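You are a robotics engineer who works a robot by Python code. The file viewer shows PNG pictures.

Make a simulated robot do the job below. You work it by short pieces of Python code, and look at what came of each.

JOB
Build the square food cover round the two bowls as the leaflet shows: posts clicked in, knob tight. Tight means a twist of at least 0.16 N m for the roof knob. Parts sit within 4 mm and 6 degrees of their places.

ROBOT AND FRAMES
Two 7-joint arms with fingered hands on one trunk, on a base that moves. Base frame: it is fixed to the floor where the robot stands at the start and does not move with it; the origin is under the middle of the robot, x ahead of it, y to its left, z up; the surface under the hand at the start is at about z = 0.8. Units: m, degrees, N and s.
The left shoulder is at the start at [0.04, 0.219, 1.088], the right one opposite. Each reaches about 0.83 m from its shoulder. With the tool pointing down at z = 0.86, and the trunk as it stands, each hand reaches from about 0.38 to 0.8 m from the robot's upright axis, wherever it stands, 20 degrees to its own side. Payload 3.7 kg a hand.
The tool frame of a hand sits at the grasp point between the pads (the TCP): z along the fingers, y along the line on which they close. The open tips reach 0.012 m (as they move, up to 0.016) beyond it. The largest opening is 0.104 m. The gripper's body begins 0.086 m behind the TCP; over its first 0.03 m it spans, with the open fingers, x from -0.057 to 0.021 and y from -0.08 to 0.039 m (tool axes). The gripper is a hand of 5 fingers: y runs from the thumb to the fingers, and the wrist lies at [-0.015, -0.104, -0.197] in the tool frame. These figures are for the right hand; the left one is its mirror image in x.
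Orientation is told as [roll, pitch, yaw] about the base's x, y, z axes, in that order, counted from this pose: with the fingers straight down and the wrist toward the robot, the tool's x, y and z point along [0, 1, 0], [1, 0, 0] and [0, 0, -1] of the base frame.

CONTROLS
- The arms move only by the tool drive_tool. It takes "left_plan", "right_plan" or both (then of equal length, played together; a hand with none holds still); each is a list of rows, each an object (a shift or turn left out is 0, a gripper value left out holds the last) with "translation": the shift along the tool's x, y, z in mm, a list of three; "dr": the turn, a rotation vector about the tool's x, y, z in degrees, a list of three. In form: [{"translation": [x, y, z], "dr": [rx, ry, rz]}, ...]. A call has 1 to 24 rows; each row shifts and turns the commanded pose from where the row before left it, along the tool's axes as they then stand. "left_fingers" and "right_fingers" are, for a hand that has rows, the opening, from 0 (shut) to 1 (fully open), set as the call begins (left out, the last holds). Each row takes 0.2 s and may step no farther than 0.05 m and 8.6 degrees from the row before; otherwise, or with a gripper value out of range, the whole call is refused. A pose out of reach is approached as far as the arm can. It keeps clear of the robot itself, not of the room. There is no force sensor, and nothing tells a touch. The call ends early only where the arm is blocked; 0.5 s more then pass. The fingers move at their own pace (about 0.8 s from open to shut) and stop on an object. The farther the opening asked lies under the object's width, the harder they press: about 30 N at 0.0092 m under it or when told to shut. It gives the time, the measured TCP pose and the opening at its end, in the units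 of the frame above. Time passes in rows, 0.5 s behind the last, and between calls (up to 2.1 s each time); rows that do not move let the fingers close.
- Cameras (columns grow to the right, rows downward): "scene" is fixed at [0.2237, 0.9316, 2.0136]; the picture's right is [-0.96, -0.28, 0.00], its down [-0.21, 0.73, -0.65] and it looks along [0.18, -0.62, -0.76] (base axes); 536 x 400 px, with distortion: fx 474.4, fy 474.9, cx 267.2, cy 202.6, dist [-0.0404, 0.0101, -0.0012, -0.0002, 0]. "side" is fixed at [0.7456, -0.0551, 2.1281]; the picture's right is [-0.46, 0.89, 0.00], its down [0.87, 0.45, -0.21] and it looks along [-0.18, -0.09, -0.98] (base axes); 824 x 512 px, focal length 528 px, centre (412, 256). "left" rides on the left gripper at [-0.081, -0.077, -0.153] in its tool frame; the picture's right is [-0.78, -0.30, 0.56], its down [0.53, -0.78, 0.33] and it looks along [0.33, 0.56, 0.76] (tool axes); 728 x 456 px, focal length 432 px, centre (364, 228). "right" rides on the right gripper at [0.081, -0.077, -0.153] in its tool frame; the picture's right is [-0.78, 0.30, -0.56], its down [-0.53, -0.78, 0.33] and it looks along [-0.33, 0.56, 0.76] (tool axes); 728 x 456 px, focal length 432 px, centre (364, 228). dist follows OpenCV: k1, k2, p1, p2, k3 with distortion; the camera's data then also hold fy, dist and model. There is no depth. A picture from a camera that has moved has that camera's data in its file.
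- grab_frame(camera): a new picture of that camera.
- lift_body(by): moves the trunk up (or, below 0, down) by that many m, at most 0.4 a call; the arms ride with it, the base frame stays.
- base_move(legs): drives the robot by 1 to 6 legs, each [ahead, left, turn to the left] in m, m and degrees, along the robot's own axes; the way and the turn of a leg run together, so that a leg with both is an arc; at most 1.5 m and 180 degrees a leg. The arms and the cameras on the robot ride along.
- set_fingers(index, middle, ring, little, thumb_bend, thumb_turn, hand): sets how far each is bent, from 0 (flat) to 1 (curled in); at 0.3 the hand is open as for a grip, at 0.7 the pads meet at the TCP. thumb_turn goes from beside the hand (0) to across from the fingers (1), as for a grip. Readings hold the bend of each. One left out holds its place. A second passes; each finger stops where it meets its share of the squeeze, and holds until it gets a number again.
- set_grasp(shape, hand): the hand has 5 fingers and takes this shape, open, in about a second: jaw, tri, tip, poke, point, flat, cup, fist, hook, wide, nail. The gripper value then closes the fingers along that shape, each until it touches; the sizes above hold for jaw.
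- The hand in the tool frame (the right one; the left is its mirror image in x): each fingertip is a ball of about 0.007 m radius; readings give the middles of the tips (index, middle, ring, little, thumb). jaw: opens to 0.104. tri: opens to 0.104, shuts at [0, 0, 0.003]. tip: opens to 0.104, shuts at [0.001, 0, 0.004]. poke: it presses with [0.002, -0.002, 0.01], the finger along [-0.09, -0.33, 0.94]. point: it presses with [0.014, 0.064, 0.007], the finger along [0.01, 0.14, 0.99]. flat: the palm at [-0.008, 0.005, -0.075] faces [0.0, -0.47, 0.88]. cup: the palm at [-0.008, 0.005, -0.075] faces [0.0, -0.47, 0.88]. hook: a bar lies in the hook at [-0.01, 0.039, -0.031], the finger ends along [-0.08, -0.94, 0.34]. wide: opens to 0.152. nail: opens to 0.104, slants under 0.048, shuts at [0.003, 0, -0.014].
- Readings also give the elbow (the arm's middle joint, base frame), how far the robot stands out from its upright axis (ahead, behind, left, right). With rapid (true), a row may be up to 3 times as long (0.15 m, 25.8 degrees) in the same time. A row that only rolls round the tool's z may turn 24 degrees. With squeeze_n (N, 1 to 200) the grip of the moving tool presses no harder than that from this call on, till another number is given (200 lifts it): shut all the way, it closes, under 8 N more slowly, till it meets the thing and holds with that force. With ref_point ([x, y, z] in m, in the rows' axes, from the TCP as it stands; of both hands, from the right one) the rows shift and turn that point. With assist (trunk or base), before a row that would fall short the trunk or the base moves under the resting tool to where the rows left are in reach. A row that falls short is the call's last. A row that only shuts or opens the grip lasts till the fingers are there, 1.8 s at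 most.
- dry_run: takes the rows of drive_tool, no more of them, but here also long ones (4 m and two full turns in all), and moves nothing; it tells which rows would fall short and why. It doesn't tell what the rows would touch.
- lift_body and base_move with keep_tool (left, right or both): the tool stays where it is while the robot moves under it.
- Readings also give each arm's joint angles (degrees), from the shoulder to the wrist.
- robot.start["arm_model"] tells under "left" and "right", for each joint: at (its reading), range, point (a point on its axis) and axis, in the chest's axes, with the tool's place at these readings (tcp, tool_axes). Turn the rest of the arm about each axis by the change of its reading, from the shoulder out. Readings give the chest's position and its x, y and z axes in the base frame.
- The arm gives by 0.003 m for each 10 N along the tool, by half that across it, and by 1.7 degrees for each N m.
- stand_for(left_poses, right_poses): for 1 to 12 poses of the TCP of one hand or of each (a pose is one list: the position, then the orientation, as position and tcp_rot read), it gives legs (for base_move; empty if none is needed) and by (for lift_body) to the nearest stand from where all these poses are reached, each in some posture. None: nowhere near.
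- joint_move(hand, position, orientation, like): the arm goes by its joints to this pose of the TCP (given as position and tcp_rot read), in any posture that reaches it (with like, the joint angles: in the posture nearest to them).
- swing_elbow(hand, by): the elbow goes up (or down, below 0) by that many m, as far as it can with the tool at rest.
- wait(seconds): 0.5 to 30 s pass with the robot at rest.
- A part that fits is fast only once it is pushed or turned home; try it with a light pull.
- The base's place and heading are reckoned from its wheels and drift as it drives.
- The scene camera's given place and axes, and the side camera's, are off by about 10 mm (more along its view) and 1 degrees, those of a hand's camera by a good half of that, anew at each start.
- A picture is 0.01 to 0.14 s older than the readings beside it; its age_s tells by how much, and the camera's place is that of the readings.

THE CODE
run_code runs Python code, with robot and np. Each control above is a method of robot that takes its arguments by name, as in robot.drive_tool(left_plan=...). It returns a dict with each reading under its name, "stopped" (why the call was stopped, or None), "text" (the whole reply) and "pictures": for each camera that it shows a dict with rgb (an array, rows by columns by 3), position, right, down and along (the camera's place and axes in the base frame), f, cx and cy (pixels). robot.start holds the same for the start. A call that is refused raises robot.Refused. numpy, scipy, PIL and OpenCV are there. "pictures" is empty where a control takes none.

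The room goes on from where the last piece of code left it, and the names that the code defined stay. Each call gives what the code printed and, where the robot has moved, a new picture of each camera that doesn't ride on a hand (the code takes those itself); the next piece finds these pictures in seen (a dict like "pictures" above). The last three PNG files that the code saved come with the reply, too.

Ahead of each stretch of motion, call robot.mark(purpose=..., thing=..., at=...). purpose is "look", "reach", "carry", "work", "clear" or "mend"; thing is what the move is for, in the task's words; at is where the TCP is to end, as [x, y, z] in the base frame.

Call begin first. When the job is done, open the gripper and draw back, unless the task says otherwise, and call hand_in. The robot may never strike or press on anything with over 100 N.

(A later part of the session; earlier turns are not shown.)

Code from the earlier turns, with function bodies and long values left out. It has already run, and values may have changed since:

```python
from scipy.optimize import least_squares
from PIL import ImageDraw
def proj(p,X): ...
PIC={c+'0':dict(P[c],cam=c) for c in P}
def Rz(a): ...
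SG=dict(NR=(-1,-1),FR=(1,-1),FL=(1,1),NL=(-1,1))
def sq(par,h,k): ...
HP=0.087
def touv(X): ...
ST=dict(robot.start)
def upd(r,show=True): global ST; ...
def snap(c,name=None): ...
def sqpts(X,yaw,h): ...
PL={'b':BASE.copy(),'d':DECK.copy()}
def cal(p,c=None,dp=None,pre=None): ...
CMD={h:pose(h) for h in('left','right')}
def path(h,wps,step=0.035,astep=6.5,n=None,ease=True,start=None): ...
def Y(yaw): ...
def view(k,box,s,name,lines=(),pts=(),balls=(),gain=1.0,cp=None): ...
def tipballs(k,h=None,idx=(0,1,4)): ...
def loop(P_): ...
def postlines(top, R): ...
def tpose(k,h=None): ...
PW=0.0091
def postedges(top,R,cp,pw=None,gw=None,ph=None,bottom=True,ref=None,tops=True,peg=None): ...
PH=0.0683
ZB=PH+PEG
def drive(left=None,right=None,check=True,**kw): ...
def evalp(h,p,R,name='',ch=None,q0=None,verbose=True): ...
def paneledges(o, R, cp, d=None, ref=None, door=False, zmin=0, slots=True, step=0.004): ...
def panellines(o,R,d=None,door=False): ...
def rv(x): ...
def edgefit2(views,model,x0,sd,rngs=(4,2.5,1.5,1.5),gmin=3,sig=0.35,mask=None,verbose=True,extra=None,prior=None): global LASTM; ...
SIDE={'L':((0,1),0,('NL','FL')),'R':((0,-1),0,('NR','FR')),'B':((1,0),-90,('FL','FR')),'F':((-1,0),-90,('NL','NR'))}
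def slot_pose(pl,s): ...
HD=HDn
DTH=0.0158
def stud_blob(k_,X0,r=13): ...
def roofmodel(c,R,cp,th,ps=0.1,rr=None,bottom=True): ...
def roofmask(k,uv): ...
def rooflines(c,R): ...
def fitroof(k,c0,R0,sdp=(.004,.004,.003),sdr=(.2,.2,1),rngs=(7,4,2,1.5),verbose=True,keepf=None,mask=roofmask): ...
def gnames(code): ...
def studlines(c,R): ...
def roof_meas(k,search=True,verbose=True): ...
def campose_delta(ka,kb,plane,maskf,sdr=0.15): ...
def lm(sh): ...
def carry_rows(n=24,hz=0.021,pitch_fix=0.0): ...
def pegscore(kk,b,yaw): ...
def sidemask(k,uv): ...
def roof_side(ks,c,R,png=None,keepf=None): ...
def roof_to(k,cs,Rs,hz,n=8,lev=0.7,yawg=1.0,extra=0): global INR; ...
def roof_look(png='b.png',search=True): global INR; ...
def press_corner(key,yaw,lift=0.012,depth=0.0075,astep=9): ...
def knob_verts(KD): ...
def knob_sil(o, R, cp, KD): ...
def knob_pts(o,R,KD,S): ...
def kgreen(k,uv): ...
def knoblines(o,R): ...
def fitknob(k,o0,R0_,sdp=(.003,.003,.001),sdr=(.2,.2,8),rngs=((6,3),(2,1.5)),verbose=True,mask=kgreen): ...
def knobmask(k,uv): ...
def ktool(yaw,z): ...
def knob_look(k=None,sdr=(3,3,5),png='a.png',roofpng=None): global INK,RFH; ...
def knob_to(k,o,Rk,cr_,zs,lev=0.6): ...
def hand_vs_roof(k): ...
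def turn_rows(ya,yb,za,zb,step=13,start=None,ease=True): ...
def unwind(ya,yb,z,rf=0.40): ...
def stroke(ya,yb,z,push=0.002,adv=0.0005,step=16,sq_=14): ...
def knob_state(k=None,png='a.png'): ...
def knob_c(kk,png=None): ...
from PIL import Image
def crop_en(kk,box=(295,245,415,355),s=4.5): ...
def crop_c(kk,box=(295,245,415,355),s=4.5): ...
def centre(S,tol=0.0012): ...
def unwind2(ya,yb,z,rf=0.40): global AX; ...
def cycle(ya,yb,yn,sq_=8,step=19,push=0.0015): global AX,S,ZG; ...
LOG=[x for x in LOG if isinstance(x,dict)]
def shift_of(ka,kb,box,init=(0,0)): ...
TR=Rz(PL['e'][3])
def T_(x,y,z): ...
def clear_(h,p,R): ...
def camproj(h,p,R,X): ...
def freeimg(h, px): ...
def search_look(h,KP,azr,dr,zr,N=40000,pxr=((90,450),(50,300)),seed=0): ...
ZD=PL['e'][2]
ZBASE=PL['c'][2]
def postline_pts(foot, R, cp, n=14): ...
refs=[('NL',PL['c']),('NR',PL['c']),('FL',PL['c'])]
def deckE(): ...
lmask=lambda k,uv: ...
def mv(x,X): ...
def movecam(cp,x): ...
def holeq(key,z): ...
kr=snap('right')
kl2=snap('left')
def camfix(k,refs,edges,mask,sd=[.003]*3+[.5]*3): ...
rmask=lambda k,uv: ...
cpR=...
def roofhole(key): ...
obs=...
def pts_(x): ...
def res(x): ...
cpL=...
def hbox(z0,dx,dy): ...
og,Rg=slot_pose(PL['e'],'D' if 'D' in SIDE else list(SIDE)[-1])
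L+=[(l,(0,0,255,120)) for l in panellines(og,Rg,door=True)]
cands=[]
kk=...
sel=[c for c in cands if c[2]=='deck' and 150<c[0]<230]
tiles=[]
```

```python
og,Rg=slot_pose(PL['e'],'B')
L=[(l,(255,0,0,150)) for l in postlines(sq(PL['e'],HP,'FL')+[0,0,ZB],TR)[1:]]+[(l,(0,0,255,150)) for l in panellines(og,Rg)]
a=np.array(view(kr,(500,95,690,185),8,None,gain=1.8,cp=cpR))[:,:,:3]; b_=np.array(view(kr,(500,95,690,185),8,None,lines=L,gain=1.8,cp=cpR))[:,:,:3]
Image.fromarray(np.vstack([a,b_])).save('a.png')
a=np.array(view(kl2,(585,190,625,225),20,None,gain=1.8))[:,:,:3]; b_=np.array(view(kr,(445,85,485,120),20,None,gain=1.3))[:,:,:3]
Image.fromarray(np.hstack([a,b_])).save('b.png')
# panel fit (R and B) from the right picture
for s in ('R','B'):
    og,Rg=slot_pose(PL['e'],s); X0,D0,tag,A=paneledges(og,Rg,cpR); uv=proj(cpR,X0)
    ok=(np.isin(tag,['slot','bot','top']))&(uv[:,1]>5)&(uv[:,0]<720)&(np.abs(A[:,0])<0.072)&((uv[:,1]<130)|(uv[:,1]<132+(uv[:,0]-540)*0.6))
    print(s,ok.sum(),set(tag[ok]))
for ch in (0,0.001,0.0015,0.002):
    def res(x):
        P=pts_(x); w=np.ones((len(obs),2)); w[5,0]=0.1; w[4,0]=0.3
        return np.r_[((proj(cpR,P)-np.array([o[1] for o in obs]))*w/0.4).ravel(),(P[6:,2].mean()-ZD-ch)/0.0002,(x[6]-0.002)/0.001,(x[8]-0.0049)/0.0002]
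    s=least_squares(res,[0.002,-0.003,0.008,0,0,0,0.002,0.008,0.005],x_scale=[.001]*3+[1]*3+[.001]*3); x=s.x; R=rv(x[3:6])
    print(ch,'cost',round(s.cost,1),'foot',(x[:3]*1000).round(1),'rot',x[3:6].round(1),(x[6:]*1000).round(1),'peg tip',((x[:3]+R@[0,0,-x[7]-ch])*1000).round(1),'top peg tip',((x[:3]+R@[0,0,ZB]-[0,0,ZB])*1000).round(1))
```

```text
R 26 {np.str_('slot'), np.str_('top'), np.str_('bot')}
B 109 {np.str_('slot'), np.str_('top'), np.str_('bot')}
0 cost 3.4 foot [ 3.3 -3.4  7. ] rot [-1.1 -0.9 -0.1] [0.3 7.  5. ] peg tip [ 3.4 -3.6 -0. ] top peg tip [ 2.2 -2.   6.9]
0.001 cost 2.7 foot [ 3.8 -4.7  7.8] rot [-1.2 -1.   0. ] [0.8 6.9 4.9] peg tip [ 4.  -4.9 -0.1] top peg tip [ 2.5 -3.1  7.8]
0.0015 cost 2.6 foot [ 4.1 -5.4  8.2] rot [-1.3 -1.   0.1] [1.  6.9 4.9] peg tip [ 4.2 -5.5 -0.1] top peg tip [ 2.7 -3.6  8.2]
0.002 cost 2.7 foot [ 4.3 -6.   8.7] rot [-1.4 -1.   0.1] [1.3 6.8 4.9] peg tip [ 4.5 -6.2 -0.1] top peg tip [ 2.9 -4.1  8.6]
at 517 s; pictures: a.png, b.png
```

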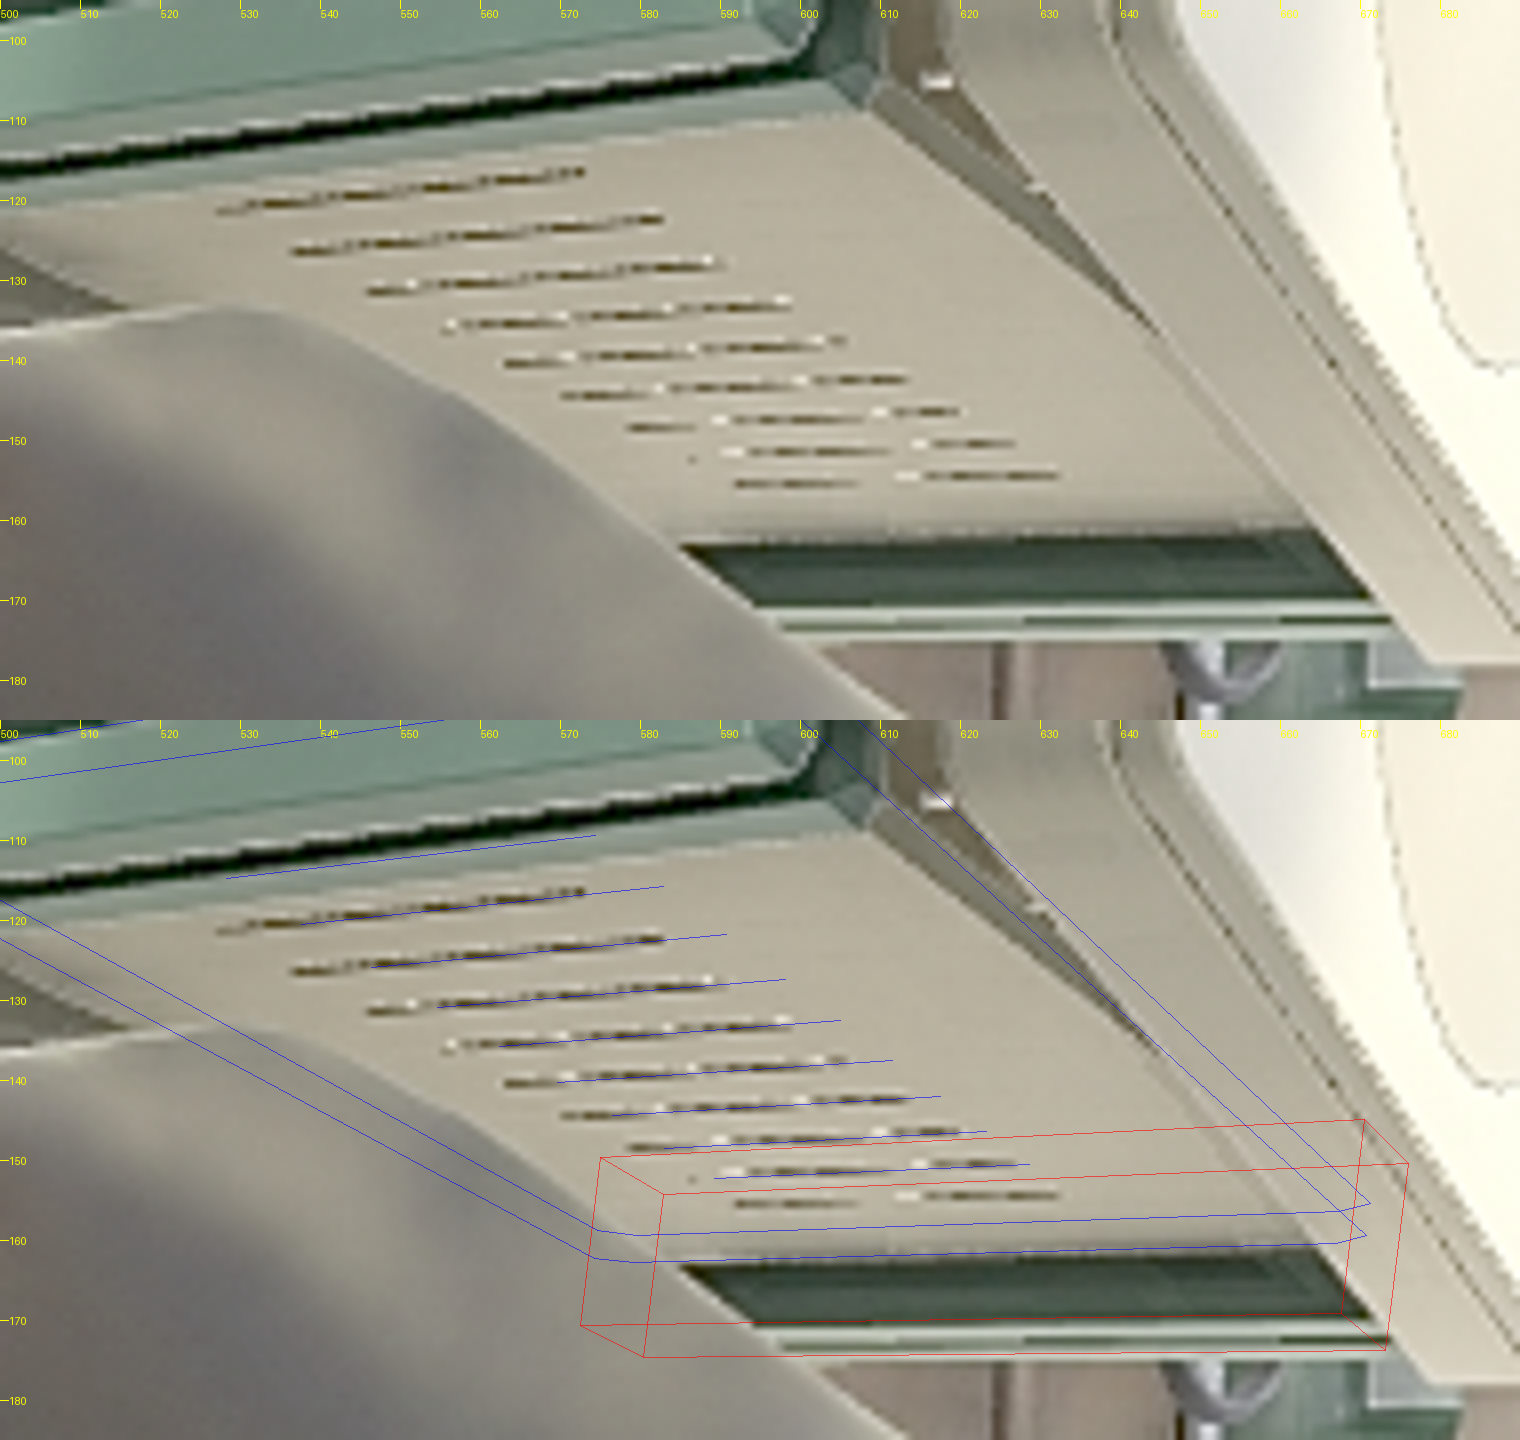

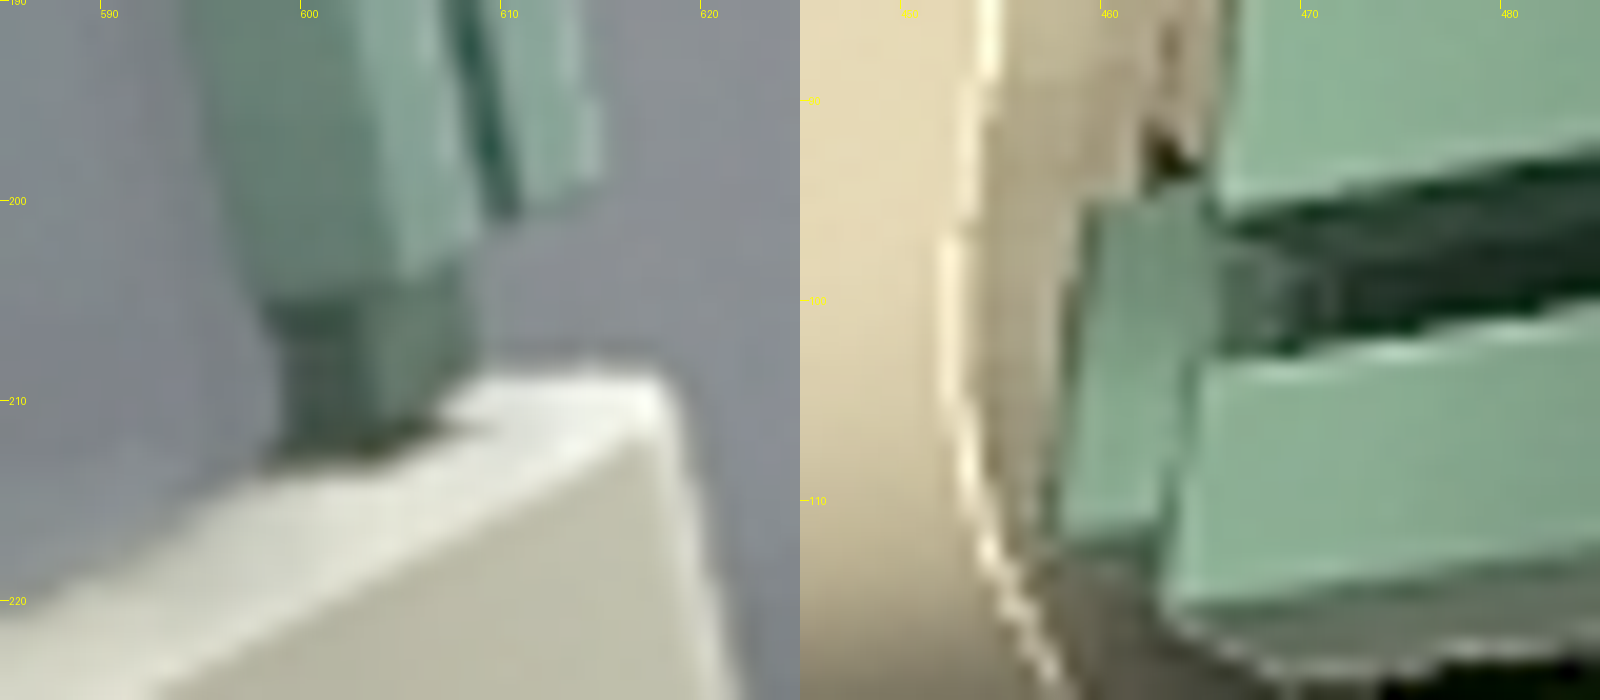

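```python
def Rpush(yaw,th): return Y(yaw)@rv([-th,0,0])
print(Rpush(0,25)@[0,0,1])
TIP2=np.array([0,0.0592,0.0035])
bFR=sq(PL['e'],HP,'FR')
for yaw in (90,98,106,115):
  for th in (15,20,25,30):
    R=Rpush(yaw,th); dloc=TR@np.array([-1,1,0])/np.sqrt(2)
    X=bFR+TR@[0.0038+PW,-0.0047-PW,0.024]-dloc*0.012; p=X-R@TIP2
    q,e,m=evalp('right',p,R,f'{yaw} {th}')
R=Rpush(106,22); p=X-R@TIP2
print(camproj('right',p,R,np.array([bFR+TR@[0.0038+0.005,-0.0047-0.005,z] for z in (0,0.008,0.024,0.08)]+[p+R@TIP2]))[0].round())
print([ (x.get('clock'),x['right_shape'],x['right_finger_gap'],x['right_fingertips'][:2]) for x in LOG if isinstance(x,dict) and x.get('right_shape')=='tri' and x.get('right_finger_gap',0)>0.07][:4])
```

```text
[ 0.4226  0.     -0.9063]
right 90 15      e=  0.1 margin    9 (J6) [  82   46  -98   30  144 -106 -119] elbow [ 0.5  -0.28  1.14] wrist [ 0.77 -0.38  1.08]
right 90 20      e=  1.4 margin    1 (J6) [  79   40  -98   16  147 -114 -124] elbow [ 0.52 -0.25  1.12] wrist [ 0.77 -0.39  1.06]
right 90 25      e=  9.7 margin    1 (J6) [  79   41 -108   16  160 -114 -126] elbow [ 0.51 -0.26  1.11] wrist [ 0.76 -0.4   1.05]
right 90 30      e= 18.2 margin    1 (J6) [  77   42 -106   17  163 -114 -125] elbow [ 0.51 -0.26  1.11] wrist [ 0.75 -0.4   1.03]
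right 98 15      e=  5.0 margin    1 (J6) [  84   37 -116   15  155 -114 -131] elbow [ 0.53 -0.24  1.13] wrist [ 0.79 -0.37  1.08]
right 98 20      e= 14.5 margin    1 (J6) [  84   38 -121   16  163 -114 -132] elbow [ 0.52 -0.24  1.13] wrist [ 0.78 -0.37  1.07]
right 98 25      e= 24.0 margin    1 (J6) [  82   39 -117   18  163 -114 -131] elbow [ 0.52 -0.25  1.12] wrist [ 0.77 -0.38  1.06]
right 98 30      e= 33.4 margin    1 (J6) [  80   41 -113   19  163 -114 -130] elbow [ 0.51 -0.26  1.12] wrist [ 0.77 -0.38  1.04]
right 106 15     e= 16.1 margin    1 (J6) [  87   34 -130   17  163 -114 -138] elbow [ 0.54 -0.23  1.14] wrist [ 0.8  -0.35  1.09]
right 106 20     e= 26.6 margin    1 (J6) [  86   36 -127   19  163 -114 -137] elbow [ 0.53 -0.24  1.14] wrist [ 0.79 -0.35  1.08]
right 106 25     e= 37.0 margin    1 (J6) [  85   37 -123   20  163 -114 -136] elbow [ 0.53 -0.24  1.13] wrist [ 0.79 -0.36  1.06]
right 106 30     e= 47.1 margin    1 (J6) [  83   39 -119   22  163 -114 -135] elbow [ 0.52 -0.25  1.13] wrist [ 0.78 -0.36  1.05]
right 115 15     e= 26.9 margin    1 (J6) [  89   32 -136   19  163 -114 -144] elbow [ 0.54 -0.22  1.15] wrist [ 0.81 -0.32  1.1 ]
right 115 20     e= 38.3 margin    1 (J6) [  89   33 -133   21  163 -114 -143] elbow [ 0.54 -0.23  1.15] wrist [ 0.81 -0.33  1.08]
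right 115 25     e= 49.5 margin    1 (J6) [  87   35 -130   22  163 -114 -142] elbow [ 0.53 -0.23  1.14] wrist [ 0.8  -0.33  1.07]
right 115 30     e= 60.4 margin    1 (J6) [  86   36 -127   24  163 -114 -141] elbow [ 0.53 -0.24  1.14] wrist [ 0.79 -0.34  1.06]
[[368. 217.]
 [377. 208.]
 [396. 190.]
 [473. 115.]
 [395. 208.]]
[]
at 517 s; pictures: none, as the robot has not moved
```

```python
TIP2=np.array([-0.002,0.102,-0.02])
for yaw in (98,106):
  for th in (-25,-18,-10):
    R=Rpush(yaw,th)
    X=bFR+TR@[0.0038+PW,-0.0047-PW,0.024]-dloc*0.012; p=X-R@TIP2
    q,e,m=evalp('right',p,R,f'{yaw} {th}'); print('   ',touv(p).round(3),np.round(clear_('right',p,R),3),camproj('right',p,R,np.array([bFR+TR@[0.0038+0.005,-0.0047-0.005,z] for z in (0,0.008,0.024,0.08)]+[p+R@TIP2]))[0].round().tolist())
seen_=set()
for x in LOG:
    if isinstance(x,dict) and 'right_bend' in x:
        for h in ('right','left'):
            b0=x[h+'_bend'][0]
            if b0<0.33 and (h,b0) not in seen_: seen_.add((h,b0)); print(h,x[h+'_shape'],x[h+'_bend'],x[h+'_fingertips'][:2])
```

```text
right 98 -25     e=  0.0 margin   30 (J6) [ 105   53 -115   65  116  -85 -105] elbow [ 0.46 -0.31  1.21] wrist [ 0.75 -0.28  1.18]
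    [ 0.736 -0.277  0.955] [0.047 0.093 0.125] [[434.0, 113.0], [442.0, 110.0], [458.0, 103.0], [537.0, 71.0], [446.0, 133.0]]
right 98 -18     e=  0.0 margin   28 (J6) [ 102   51 -117   56  124  -87 -112] elbow [ 0.48 -0.3   1.21] wrist [ 0.77 -0.31  1.16]
    [ 0.737 -0.279  0.942] [0.053 0.084 0.102] [[430.0, 118.0], [438.0, 114.0], [456.0, 105.0], [539.0, 60.0], [446.0, 133.0]]
right 98 -10     e=  0.0 margin   23 (J6) [  98   47 -119   44  134  -92 -121] elbow [ 0.49 -0.29  1.19] wrist [ 0.78 -0.34  1.14]
    [ 0.737 -0.279  0.928] [0.059 0.075 0.072] [[426.0, 124.0], [434.0, 118.0], [453.0, 106.0], [540.0, 51.0], [446.0, 133.0]]
right 106 -25    e=  0.0 margin   29 (J6) [ 105   50 -116   62  117  -86 -113] elbow [ 0.48 -0.3   1.22] wrist [ 0.77 -0.27  1.18]
    [ 0.749 -0.271  0.955] [0.048 0.093 0.123] [[438.0, 116.0], [445.0, 113.0], [462.0, 106.0], [541.0, 74.0], [446.0, 133.0]]
right 106 -18    e=  0.0 margin   25 (J6) [ 102   47 -118   51  125  -90 -121] elbow [ 0.49 -0.28  1.21] wrist [ 0.78 -0.3   1.16]
    [ 0.75  -0.273  0.942] [0.054 0.084 0.102] [[433.0, 120.0], [442.0, 116.0], [459.0, 107.0], [543.0, 64.0], [446.0, 133.0]]
right 106 -10    e=  0.0 margin   18 (J6) [  96   41 -121   35  136  -97 -131] elbow [ 0.52 -0.26  1.19] wrist [ 0.8  -0.32  1.14]
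    [ 0.75  -0.273  0.928] [0.06  0.075 0.081] [[429.0, 126.0], [437.0, 121.0], [456.0, 109.0], [543.0, 54.0], [446.0, 133.0]]
at 517 s; pictures: none, as the robot has not moved
```

```python
RP=Rpush(106,-15)
X=bFR+TR@[0.0038+PW,-0.0047-PW,0.024]-dloc*0.030; p=X-RP@TIP2
robot.mark(purpose='mend',thing='posts',at=[float(x) for x in p])
drive(right=path('right',[(p,RP)],step=0.03,astep=6.5))
r=upd(robot.set_fingers(index=0.05,middle=0.05,hand='right')); print(ST['right_fingertips'],ST['right_bend'])
kr2=snap('right')
view(kr2,(340,0,640,230),5,'a.png',gain=1.4,balls=tipballs(kr2,idx=(0,1)));
```

```text
right 6 rows; meas-cmd mm [0.3 2.  1. ] deg [ 0.17  0.15 -0.03] gap 0.0511 elbow [ 0.508 -0.269  1.185]
[[0.0074, 0.0526, 0.002], [-0.0106, 0.0534, 0.004], [-0.0254, -0.0068, -0.0554], [-0.0365, -0.0088, -0.0623], [0.0002, -0.0338, 0.0034]] [0.36, 0.35, 0.95, 0.96, 0.49, 1.0]
at 521 s; pictures: scene, side, a.png
```

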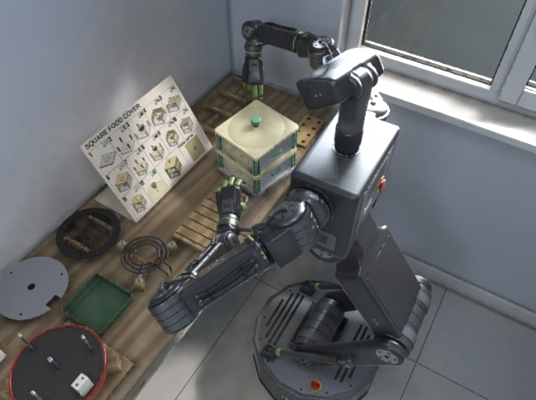

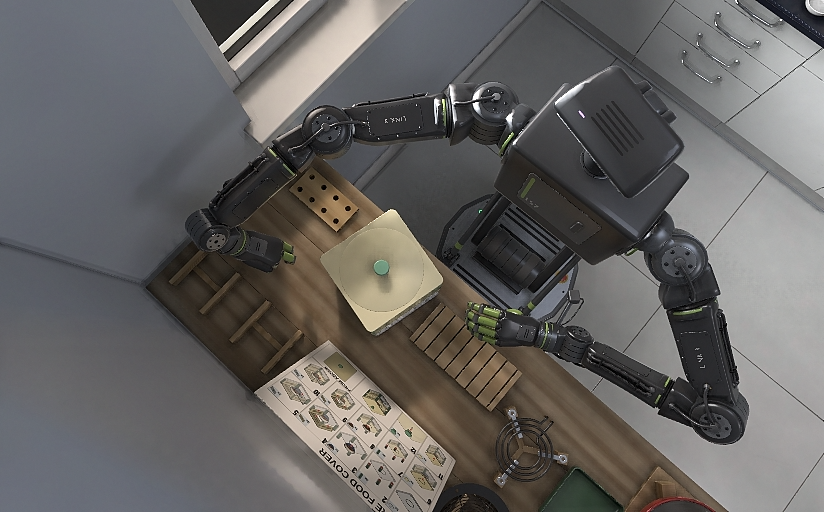

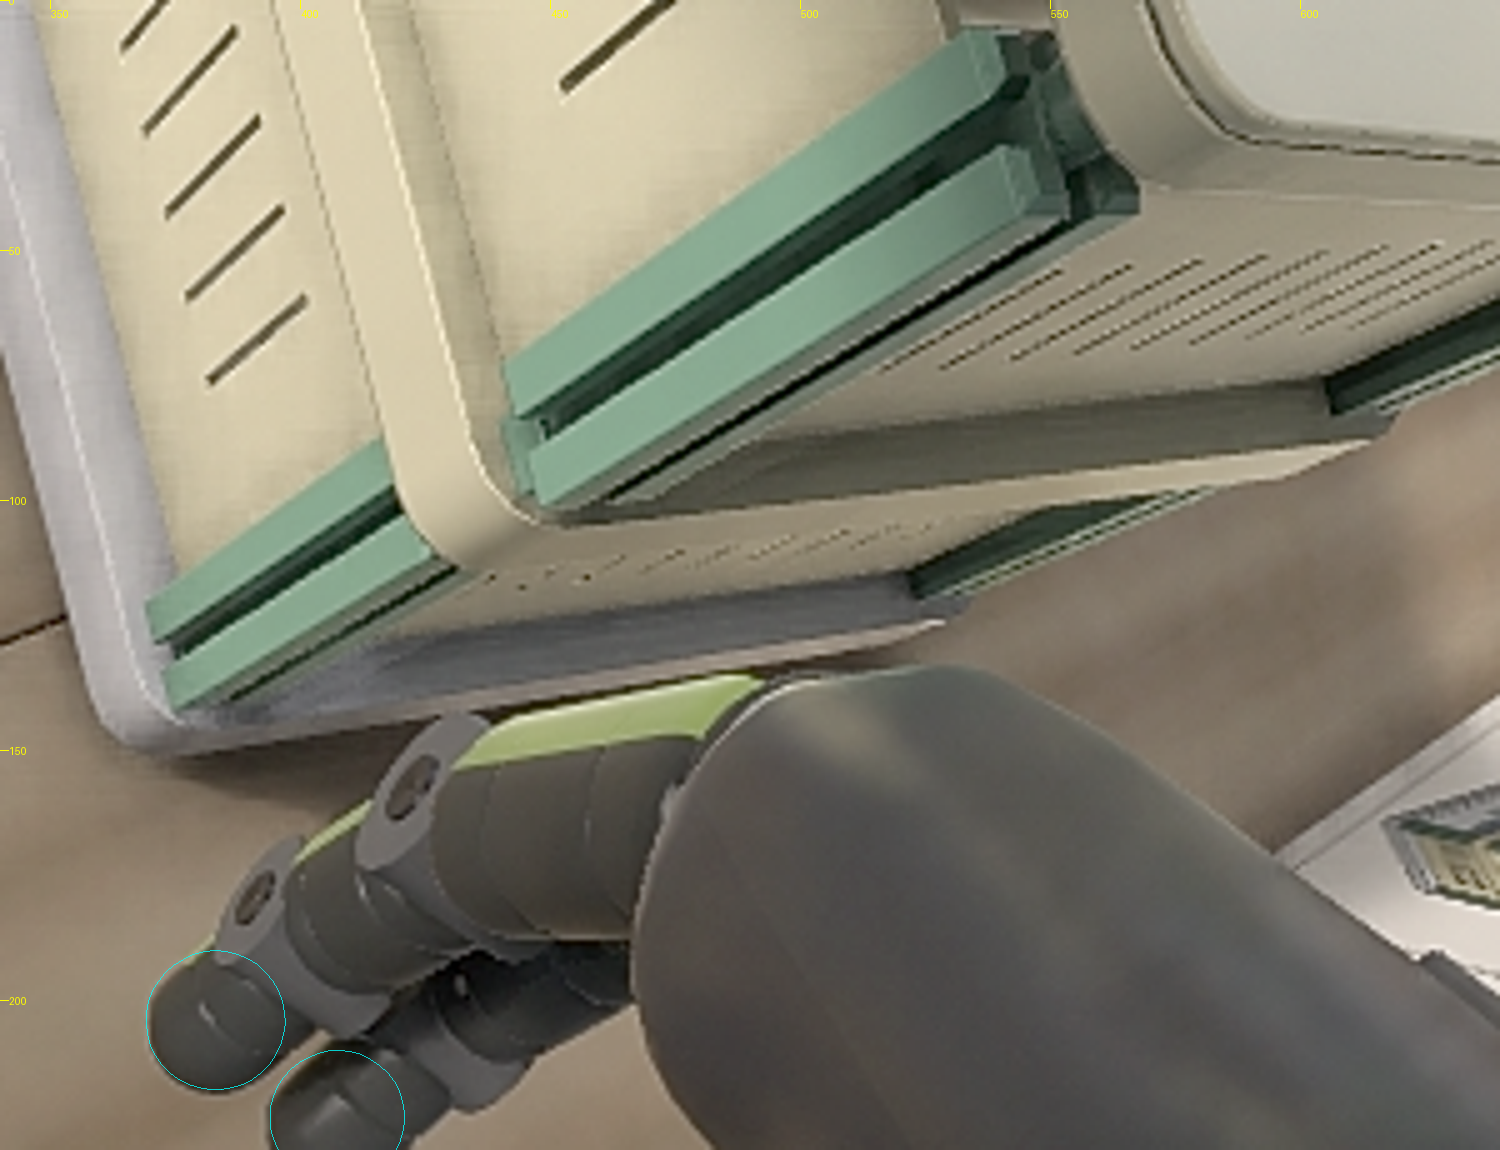

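```python
print(r['text']); kr2=snap('right')
view(kr2,(340,0,640,230),5,'a.png',gain=1.4,balls=tipballs(kr2,idx=(0,1)));
```

```text
clock: 520.7
left_position: [0.5621, 0.0219, 0.9359]
left_tcp_rot: [-31.9, -49.9, -53.4]
left_finger_gap: 0.0385
left_shape: wide
left_bend: [0.55, 0.56, 0.55, 0.55, 0.55, 1.0]
left_fingertips: [[-0.0059, 0.0261, 0.0036], [0.0106, 0.0251, 0.0042], [0.0278, 0.0264, 0.0005], [0.0428, 0.0289, -0.0118], [-0.0006, -0.0272, 0.0036]]
left_joint angles: [61.8, 59.5, -110.8, 131.0, 87.3, 29.3, -17.4]
left_elbow: [0.5579, 0.5145, 1.0787]
right_position: [0.663, -0.4675, 0.938]
right_tcp_rot: [0.0, 14.8, 106.0]
right_finger_gap: 0.0719
right_shape: fingers
right_bend: [0.36, 0.35, 0.95, 0.96, 0.49, 1.0]
right_fingertips: [[0.0074, 0.0526, 0.002], [-0.0106, 0.0534, 0.004], [-0.0254, -0.0068, -0.0554], [-0.0365, -0.0088, -0.0623], [0.0002, -0.0338, 0.0034]]
right_joint angles: [94.6, 44.2, -106.8, 39.0, 120.5, -97.1, -126.3]
right_elbow: [0.4243, -0.3879, 1.185]
trunk travel left (down, up): [-0.405, 0.067]
robot x, y, heading: [0.2532, 0.09, -14.2]
stands out: [0.618, 0.339, 0.551, 0.527]
chest position: [0.2558, 0.09, 1.1678]
chest axes: [[0.97, -0.243, -0.002], [0.243, 0.97, 0.0006], [0.0018, -0.0011, 1.0]]
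at 521 s; pictures: a.png
```

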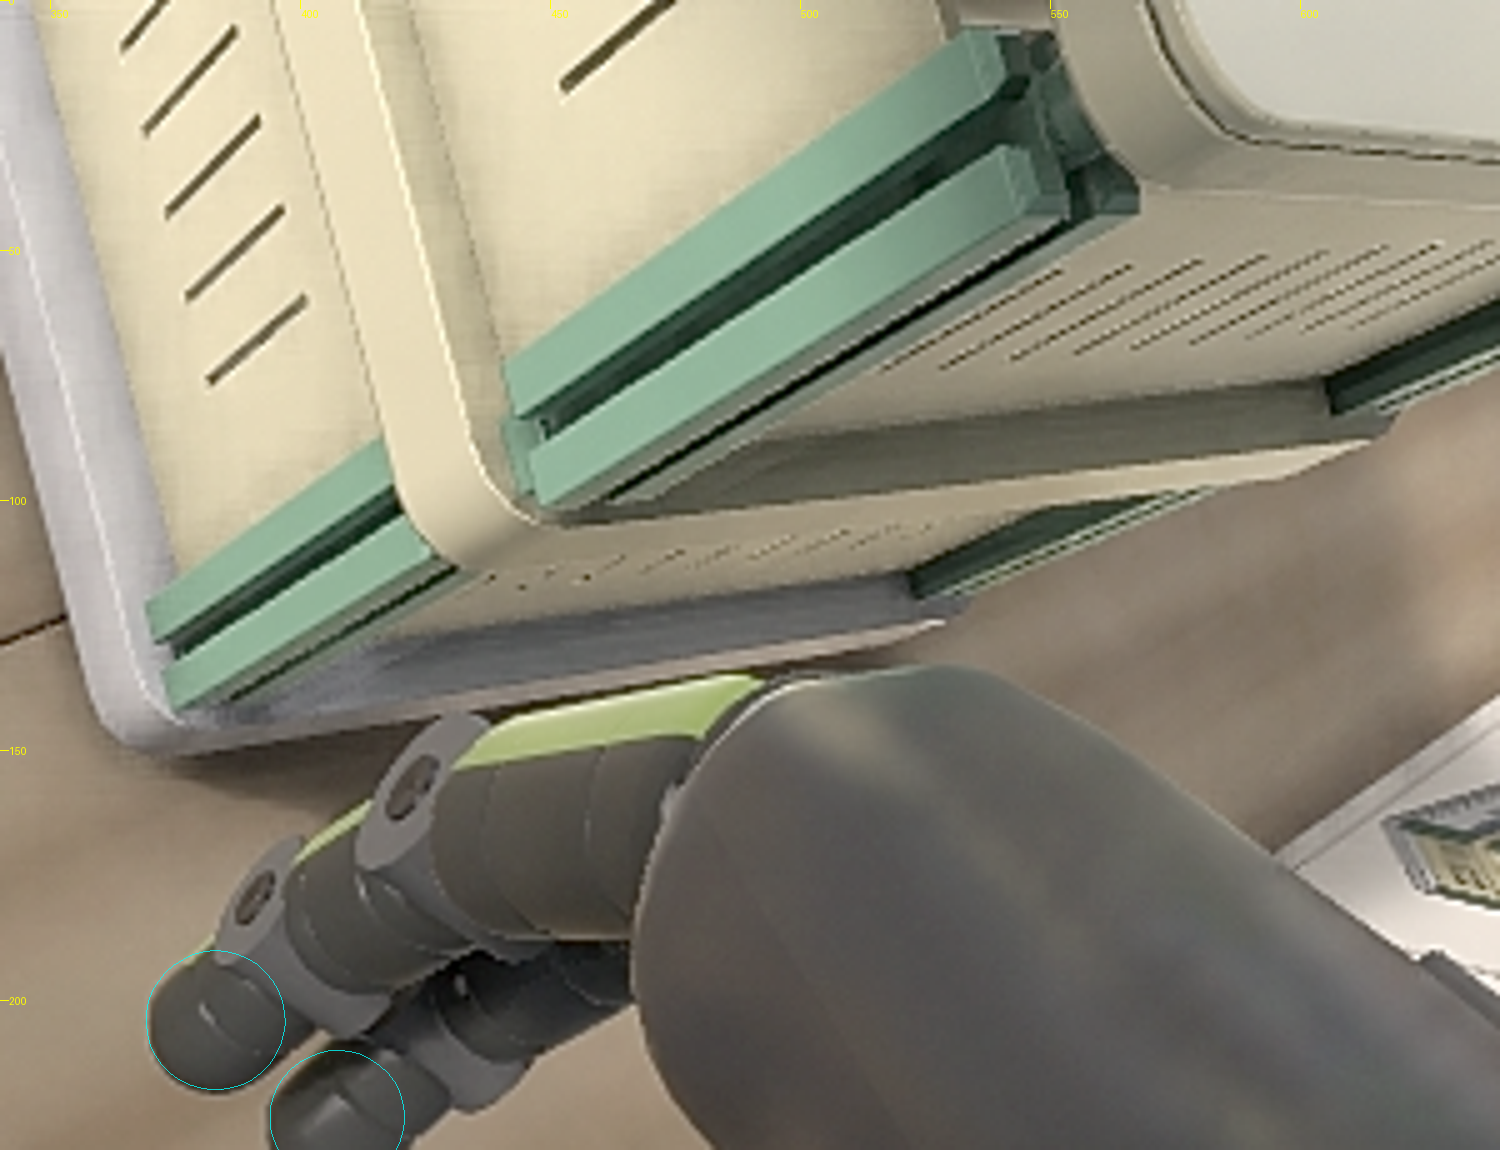

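```python
pc,Rc=CMD['right']
drive(right=[(pc+dloc*0.004,Rc)],squeeze_n=40)
r=upd(robot.set_fingers(index=0.05,middle=0.05,hand='right')); print(ST['right_fingertips'],ST['right_bend'])
kr2=snap('right')
view(kr2,(340,0,640,230),5,'a.png',gain=1.4,balls=tipballs(kr2,idx=(0,1)));
```

```text
right 1 rows; meas-cmd mm [0.5 1.1 0.4] deg [0.19 0.06 0.  ] gap 0.1043 elbow [ 0.507 -0.279  1.184]
[[0.0112, 0.0912, -0.0189], [-0.0116, 0.0985, -0.0123], [-0.0254, -0.0068, -0.0554], [-0.0365, -0.0088, -0.0623], [0.0002, -0.0338, 0.0034]] [0.06, 0.05, 0.95, 0.96, 0.5, 0.99]
at 523 s; pictures: scene, side, a.png
```

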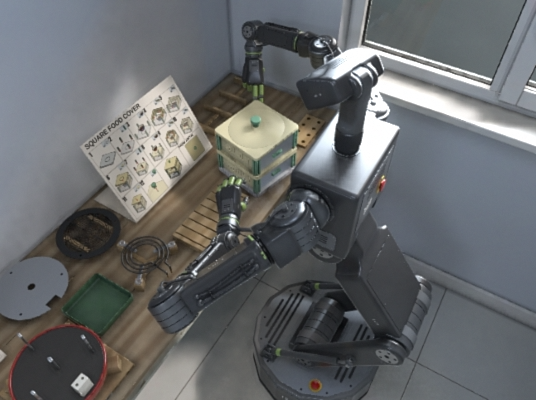

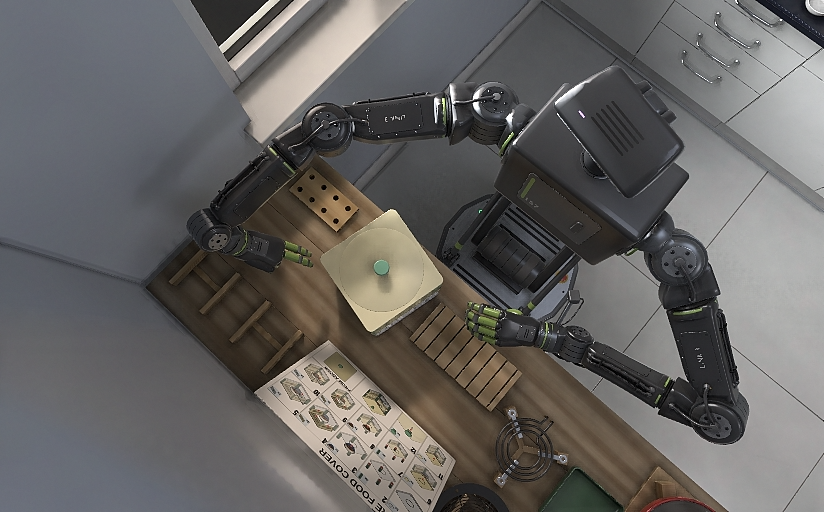

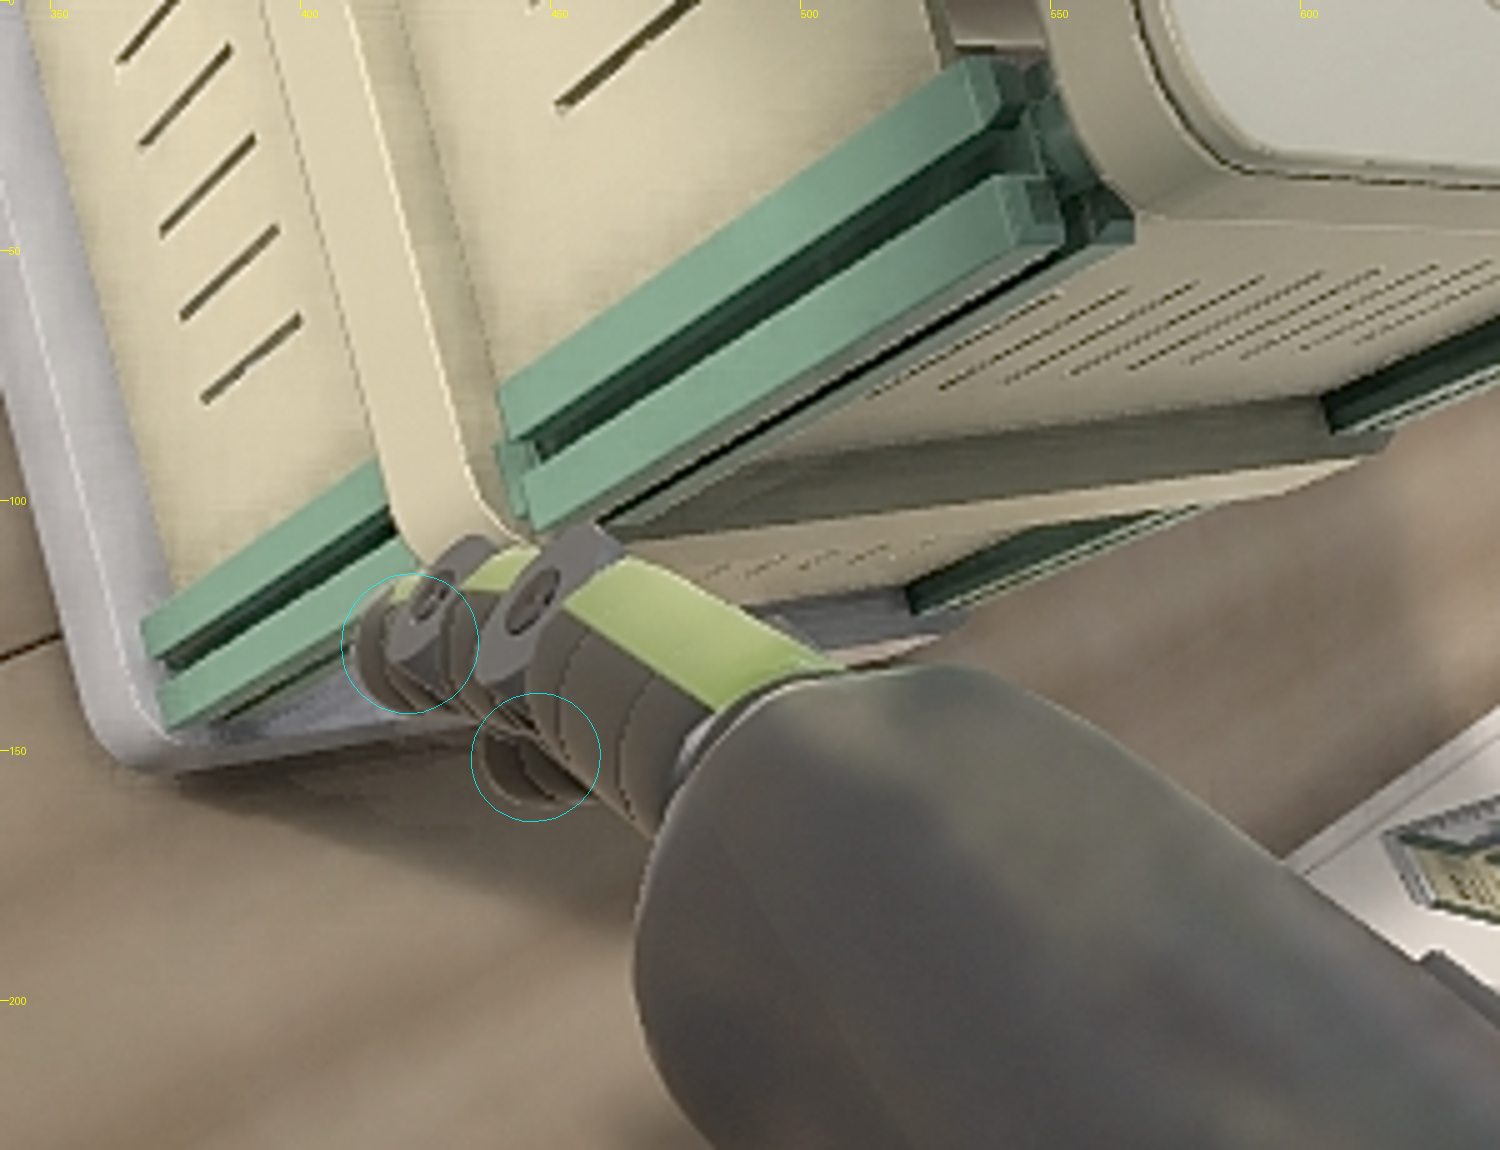

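```python
def rmask2(k,uv):
    x,y=uv.T; return (~((x>405)&(y>102)&(y>102+(x-470)*0.6))).astype(float)*(y<200)
def towerfix(k,key='FR',mask=rmask2):
    sx=SG[key][0]
    return camfix(k,[(key,PL['c'])],[(0,-1,ZD,-0.088,0.088),(0,-1,ZD-DTH,-0.088,0.088),(sx,0,ZD,-0.088,0.08),(0,-1,ZBASE,-0.088,0.088),(sx,0,ZBASE,-0.088,0.08)],mask,sd=[.003]*3+[.3]*3)
def toolfix(k,cpf):
    cp=cal(PIC[k]); p,R=tpose(k); A=np.array([cp['right'],cp['down'],cp['along']]); B_=np.array([cpf['right'],cpf['down'],cpf['along']]); M_=B_.T@A
    return cpf['position']+M_@(p-cp['position']),M_@R
def loosepost(k,cpf,key,x0,z=0.008,sdz=0.0001,mask=rmask2,verbose=True):
    b=sq(PL['e'],HP,key)
    def ps(x): R=TR@rv(x[3:]); return b+TR@x[:3],R
    def m(x,k,cp):
        f,R=ps(x); X,D=postedges(f+R@[0,0,ZB],R,cp,tops=False,ref=(b+[0,0,ZB],TR))
        c=TR.T@(cp['position']-b); sy=-1; T=[[s*q,sy*PW,PH-0.001] for s in (-1,1) for q in (0.004,0.0055,0.007)]
        return np.vstack([X,f+np.array(T)@R.T]),np.vstack([D,np.tile(R[:,0],(6,1))]),np.zeros(len(X)+6,bool)
    best=None
    for dx in (0,-0.0015,0.0015):
        for dy in (0,-0.002,0.002):
            x,cv,sc=edgefit2([(k,cpf)],m,np.r_[x0[0]+dx,x0[1]+dy,z,x0[3:]],[.003,.003,sdz,2,2,2],rngs=(3,2,1.5,1.5),mask=mask,verbose=False)
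            if best is None or sc>best[0]: best=(sc,x,cv)
    sc,x,cv=best; f,R=ps(x)
    if verbose: print(key,'score',round(sc),'foot',(x[:3]*1000).round(1),'rot',x[3:].round(1),'peg tip',((x[:3]+rv(x[3:])@[0,0,-0.008])*1000).round(1),'top',((x[:3]+rv(x[3:])@[0,0,ZB]-[0,0,ZB])*1000).round(1),'sd',(cv[:3]*1000).round(1))
    return x,f,R
def tips_local(k,cpf,key):
    p,R=toolfix(k,cpf); b=sq(PL['e'],HP,key); T=np.array(PIC[k]['st']['right_fingertips'])[:2]; L=(p+T@R.T-b)@TR; print('  tips vs hole',(L*1000).round(1).tolist()); return L
xF=np.array([0.0038,-0.0047,0.008,-1.2,-1,0])
loosepost(kr,cpR,'FR',xF,mask=rmask)
cpF=towerfix(kr2); xF,f,R=loosepost(kr2,cpF,'FR',xF); tl=tips_local(kr2,cpF,'FR')
L=[(l,(255,0,0,120)) for l in postlines(sq(PL['c'],HP,'FR')+[0,0,ZB],Rz(PL['c'][3]))[1:]]+[loop(sqpts(PL['e'][:3],PL['e'][3],0.1))]+[(l,(0,0,255,140)) for l in postlines(f+R@[0,0,ZB],R)]+[holeq('FR',ZD)]
view(kr2,(350,0,590,170),6.5,'a.png',lines=L,gain=1.4,cp=cpF);
```

```text
FR score 107 foot [ 3.9 -4.9  8. ] rot [-1.9 -1.4  0.8] peg tip [ 4.1 -5.1  0. ] top [ 2.1 -2.3  8. ] sd [0.1 0.2 0.1]
  fit: n 211 used 138 inl 113 medres px 0.27
cam fix [-0.3 -0.1 -0.2] [-0.95  0.19  0.63] 108
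FR score 99 foot [ 4.  -4.9  8. ] rot [-3.7 -2.  -0.9] peg tip [ 4.3 -5.4 -0. ] top [1.3 0.1 7.7] sd [0.1 0.2 0.1]
  tips vs hole [[27.8, -50.5, 24.8], [40.4, -30.6, 16.8]]
at 523 s; pictures: a.png
```

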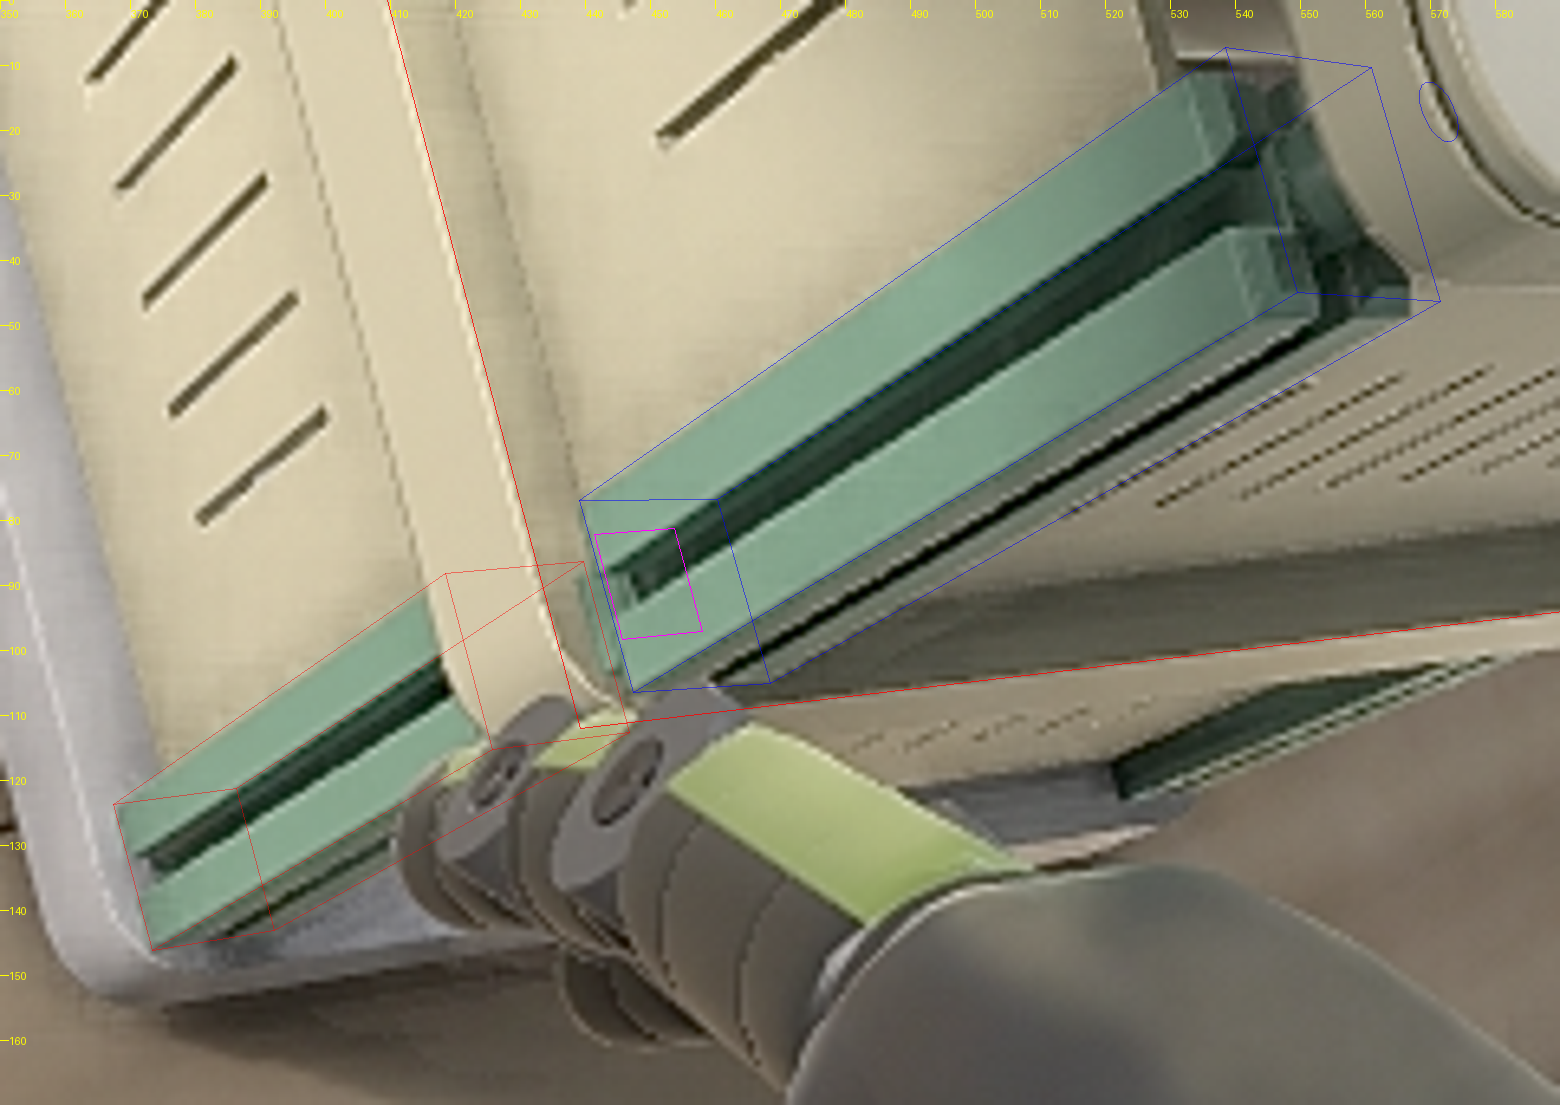

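```python
tips_local(kr2,cal(PIC[kr2]),'FR')
T2=np.array(ST['right_fingertips'])[:2]; MT=T2.mean(0)
RP=Rpush(93.5,-15)
def mid_pose(key,m,R): return sq(PL['e'],HP,key)+TR@np.array(m)-R@MT,R
# offset between commanded frame and camera-fixed frame
pc,Rc=CMD['right']; OFF=tl.mean(0)-TR.T@(pc+Rc@MT-bFR); print('OFF',(OFF*1000).round(1))
g=mid_pose('FR',np.array([0.0145,-0.0152,0.0255])-OFF,RP)
robot.mark(purpose='mend',thing='posts',at=[float(x) for x in g[0]])
drive(right=path('right',[g],step=0.012,astep=4.5))
def look_FR(z=0.008,sdz=0.0001,png='a.png'):
    global xF,tl,cpF,kk
    kk=snap('right'); cpF=towerfix(kk,mask=rmask3); xF,f,R=loosepost(kk,cpF,'FR',xF,z=z,sdz=sdz,mask=rmask3); tl=tips_local(kk,cpF,'FR'); tips_local(kk,cal(PIC[kk]),'FR'); print('  tips',ST['right_fingertips'][:2])
    L=[(l,(255,0,0,100)) for l in postlines(sq(PL['c'],HP,'FR')+[0,0,ZB],Rz(PL['c'][3]))[1:]]+[loop(sqpts(PL['e'][:3],PL['e'][3],0.1))]+[(l,(0,0,255,120)) for l in postlines(f+R@[0,0,ZB],R)[1:]]+[holeq('FR',ZD)]
    view(kk,(330,10,570,200),6.5,png,lines=L,gain=1.4,cp=cpF)
def rmask3(k,uv):
    x,y=uv.T; hand=(x>408)&(y>102)&(y>102+(x-470)*0.6)&(y<128+(x-408)*1.0+25); back=(x>470)&(y>128)
    return (~(hand|back)).astype(float)*(y<230)
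look_FR()
```

```text
tips vs hole [[29.0, -49.1, 27.3], [41.3, -29.2, 19.1]]
OFF [-1.6 -1.4 -0.8]
right 5 rows; meas-cmd mm [-0.3  1.   0.5] deg [-0.29 -0.21  0.15] gap 0.1124 elbow [ 0.461 -0.316  1.195]
  fit: n 188 used 160 inl 121 medres px 0.26
cam fix [ 0.4  2.2 -3.6] [-1.23  0.54  0.59] 117
FR score 36 foot [ 3.5 -4.5  8. ] rot [-2.2 -1.1  0.7] peg tip [ 3.7 -4.8  0. ] top [ 2.  -1.5  8. ] sd [0.2 0.2 0.1]
  tips vs hole [[6.7, -26.8, 32.2], [23.2, -10.1, 24.3]]
  tips vs hole [[7.1, -22.9, 31.4], [23.5, -6.2, 23.2]]
  tips [[0.0112, 0.0912, -0.0189], [-0.0116, 0.0985, -0.0123]]
at 524 s; pictures: scene, side, a.png
```

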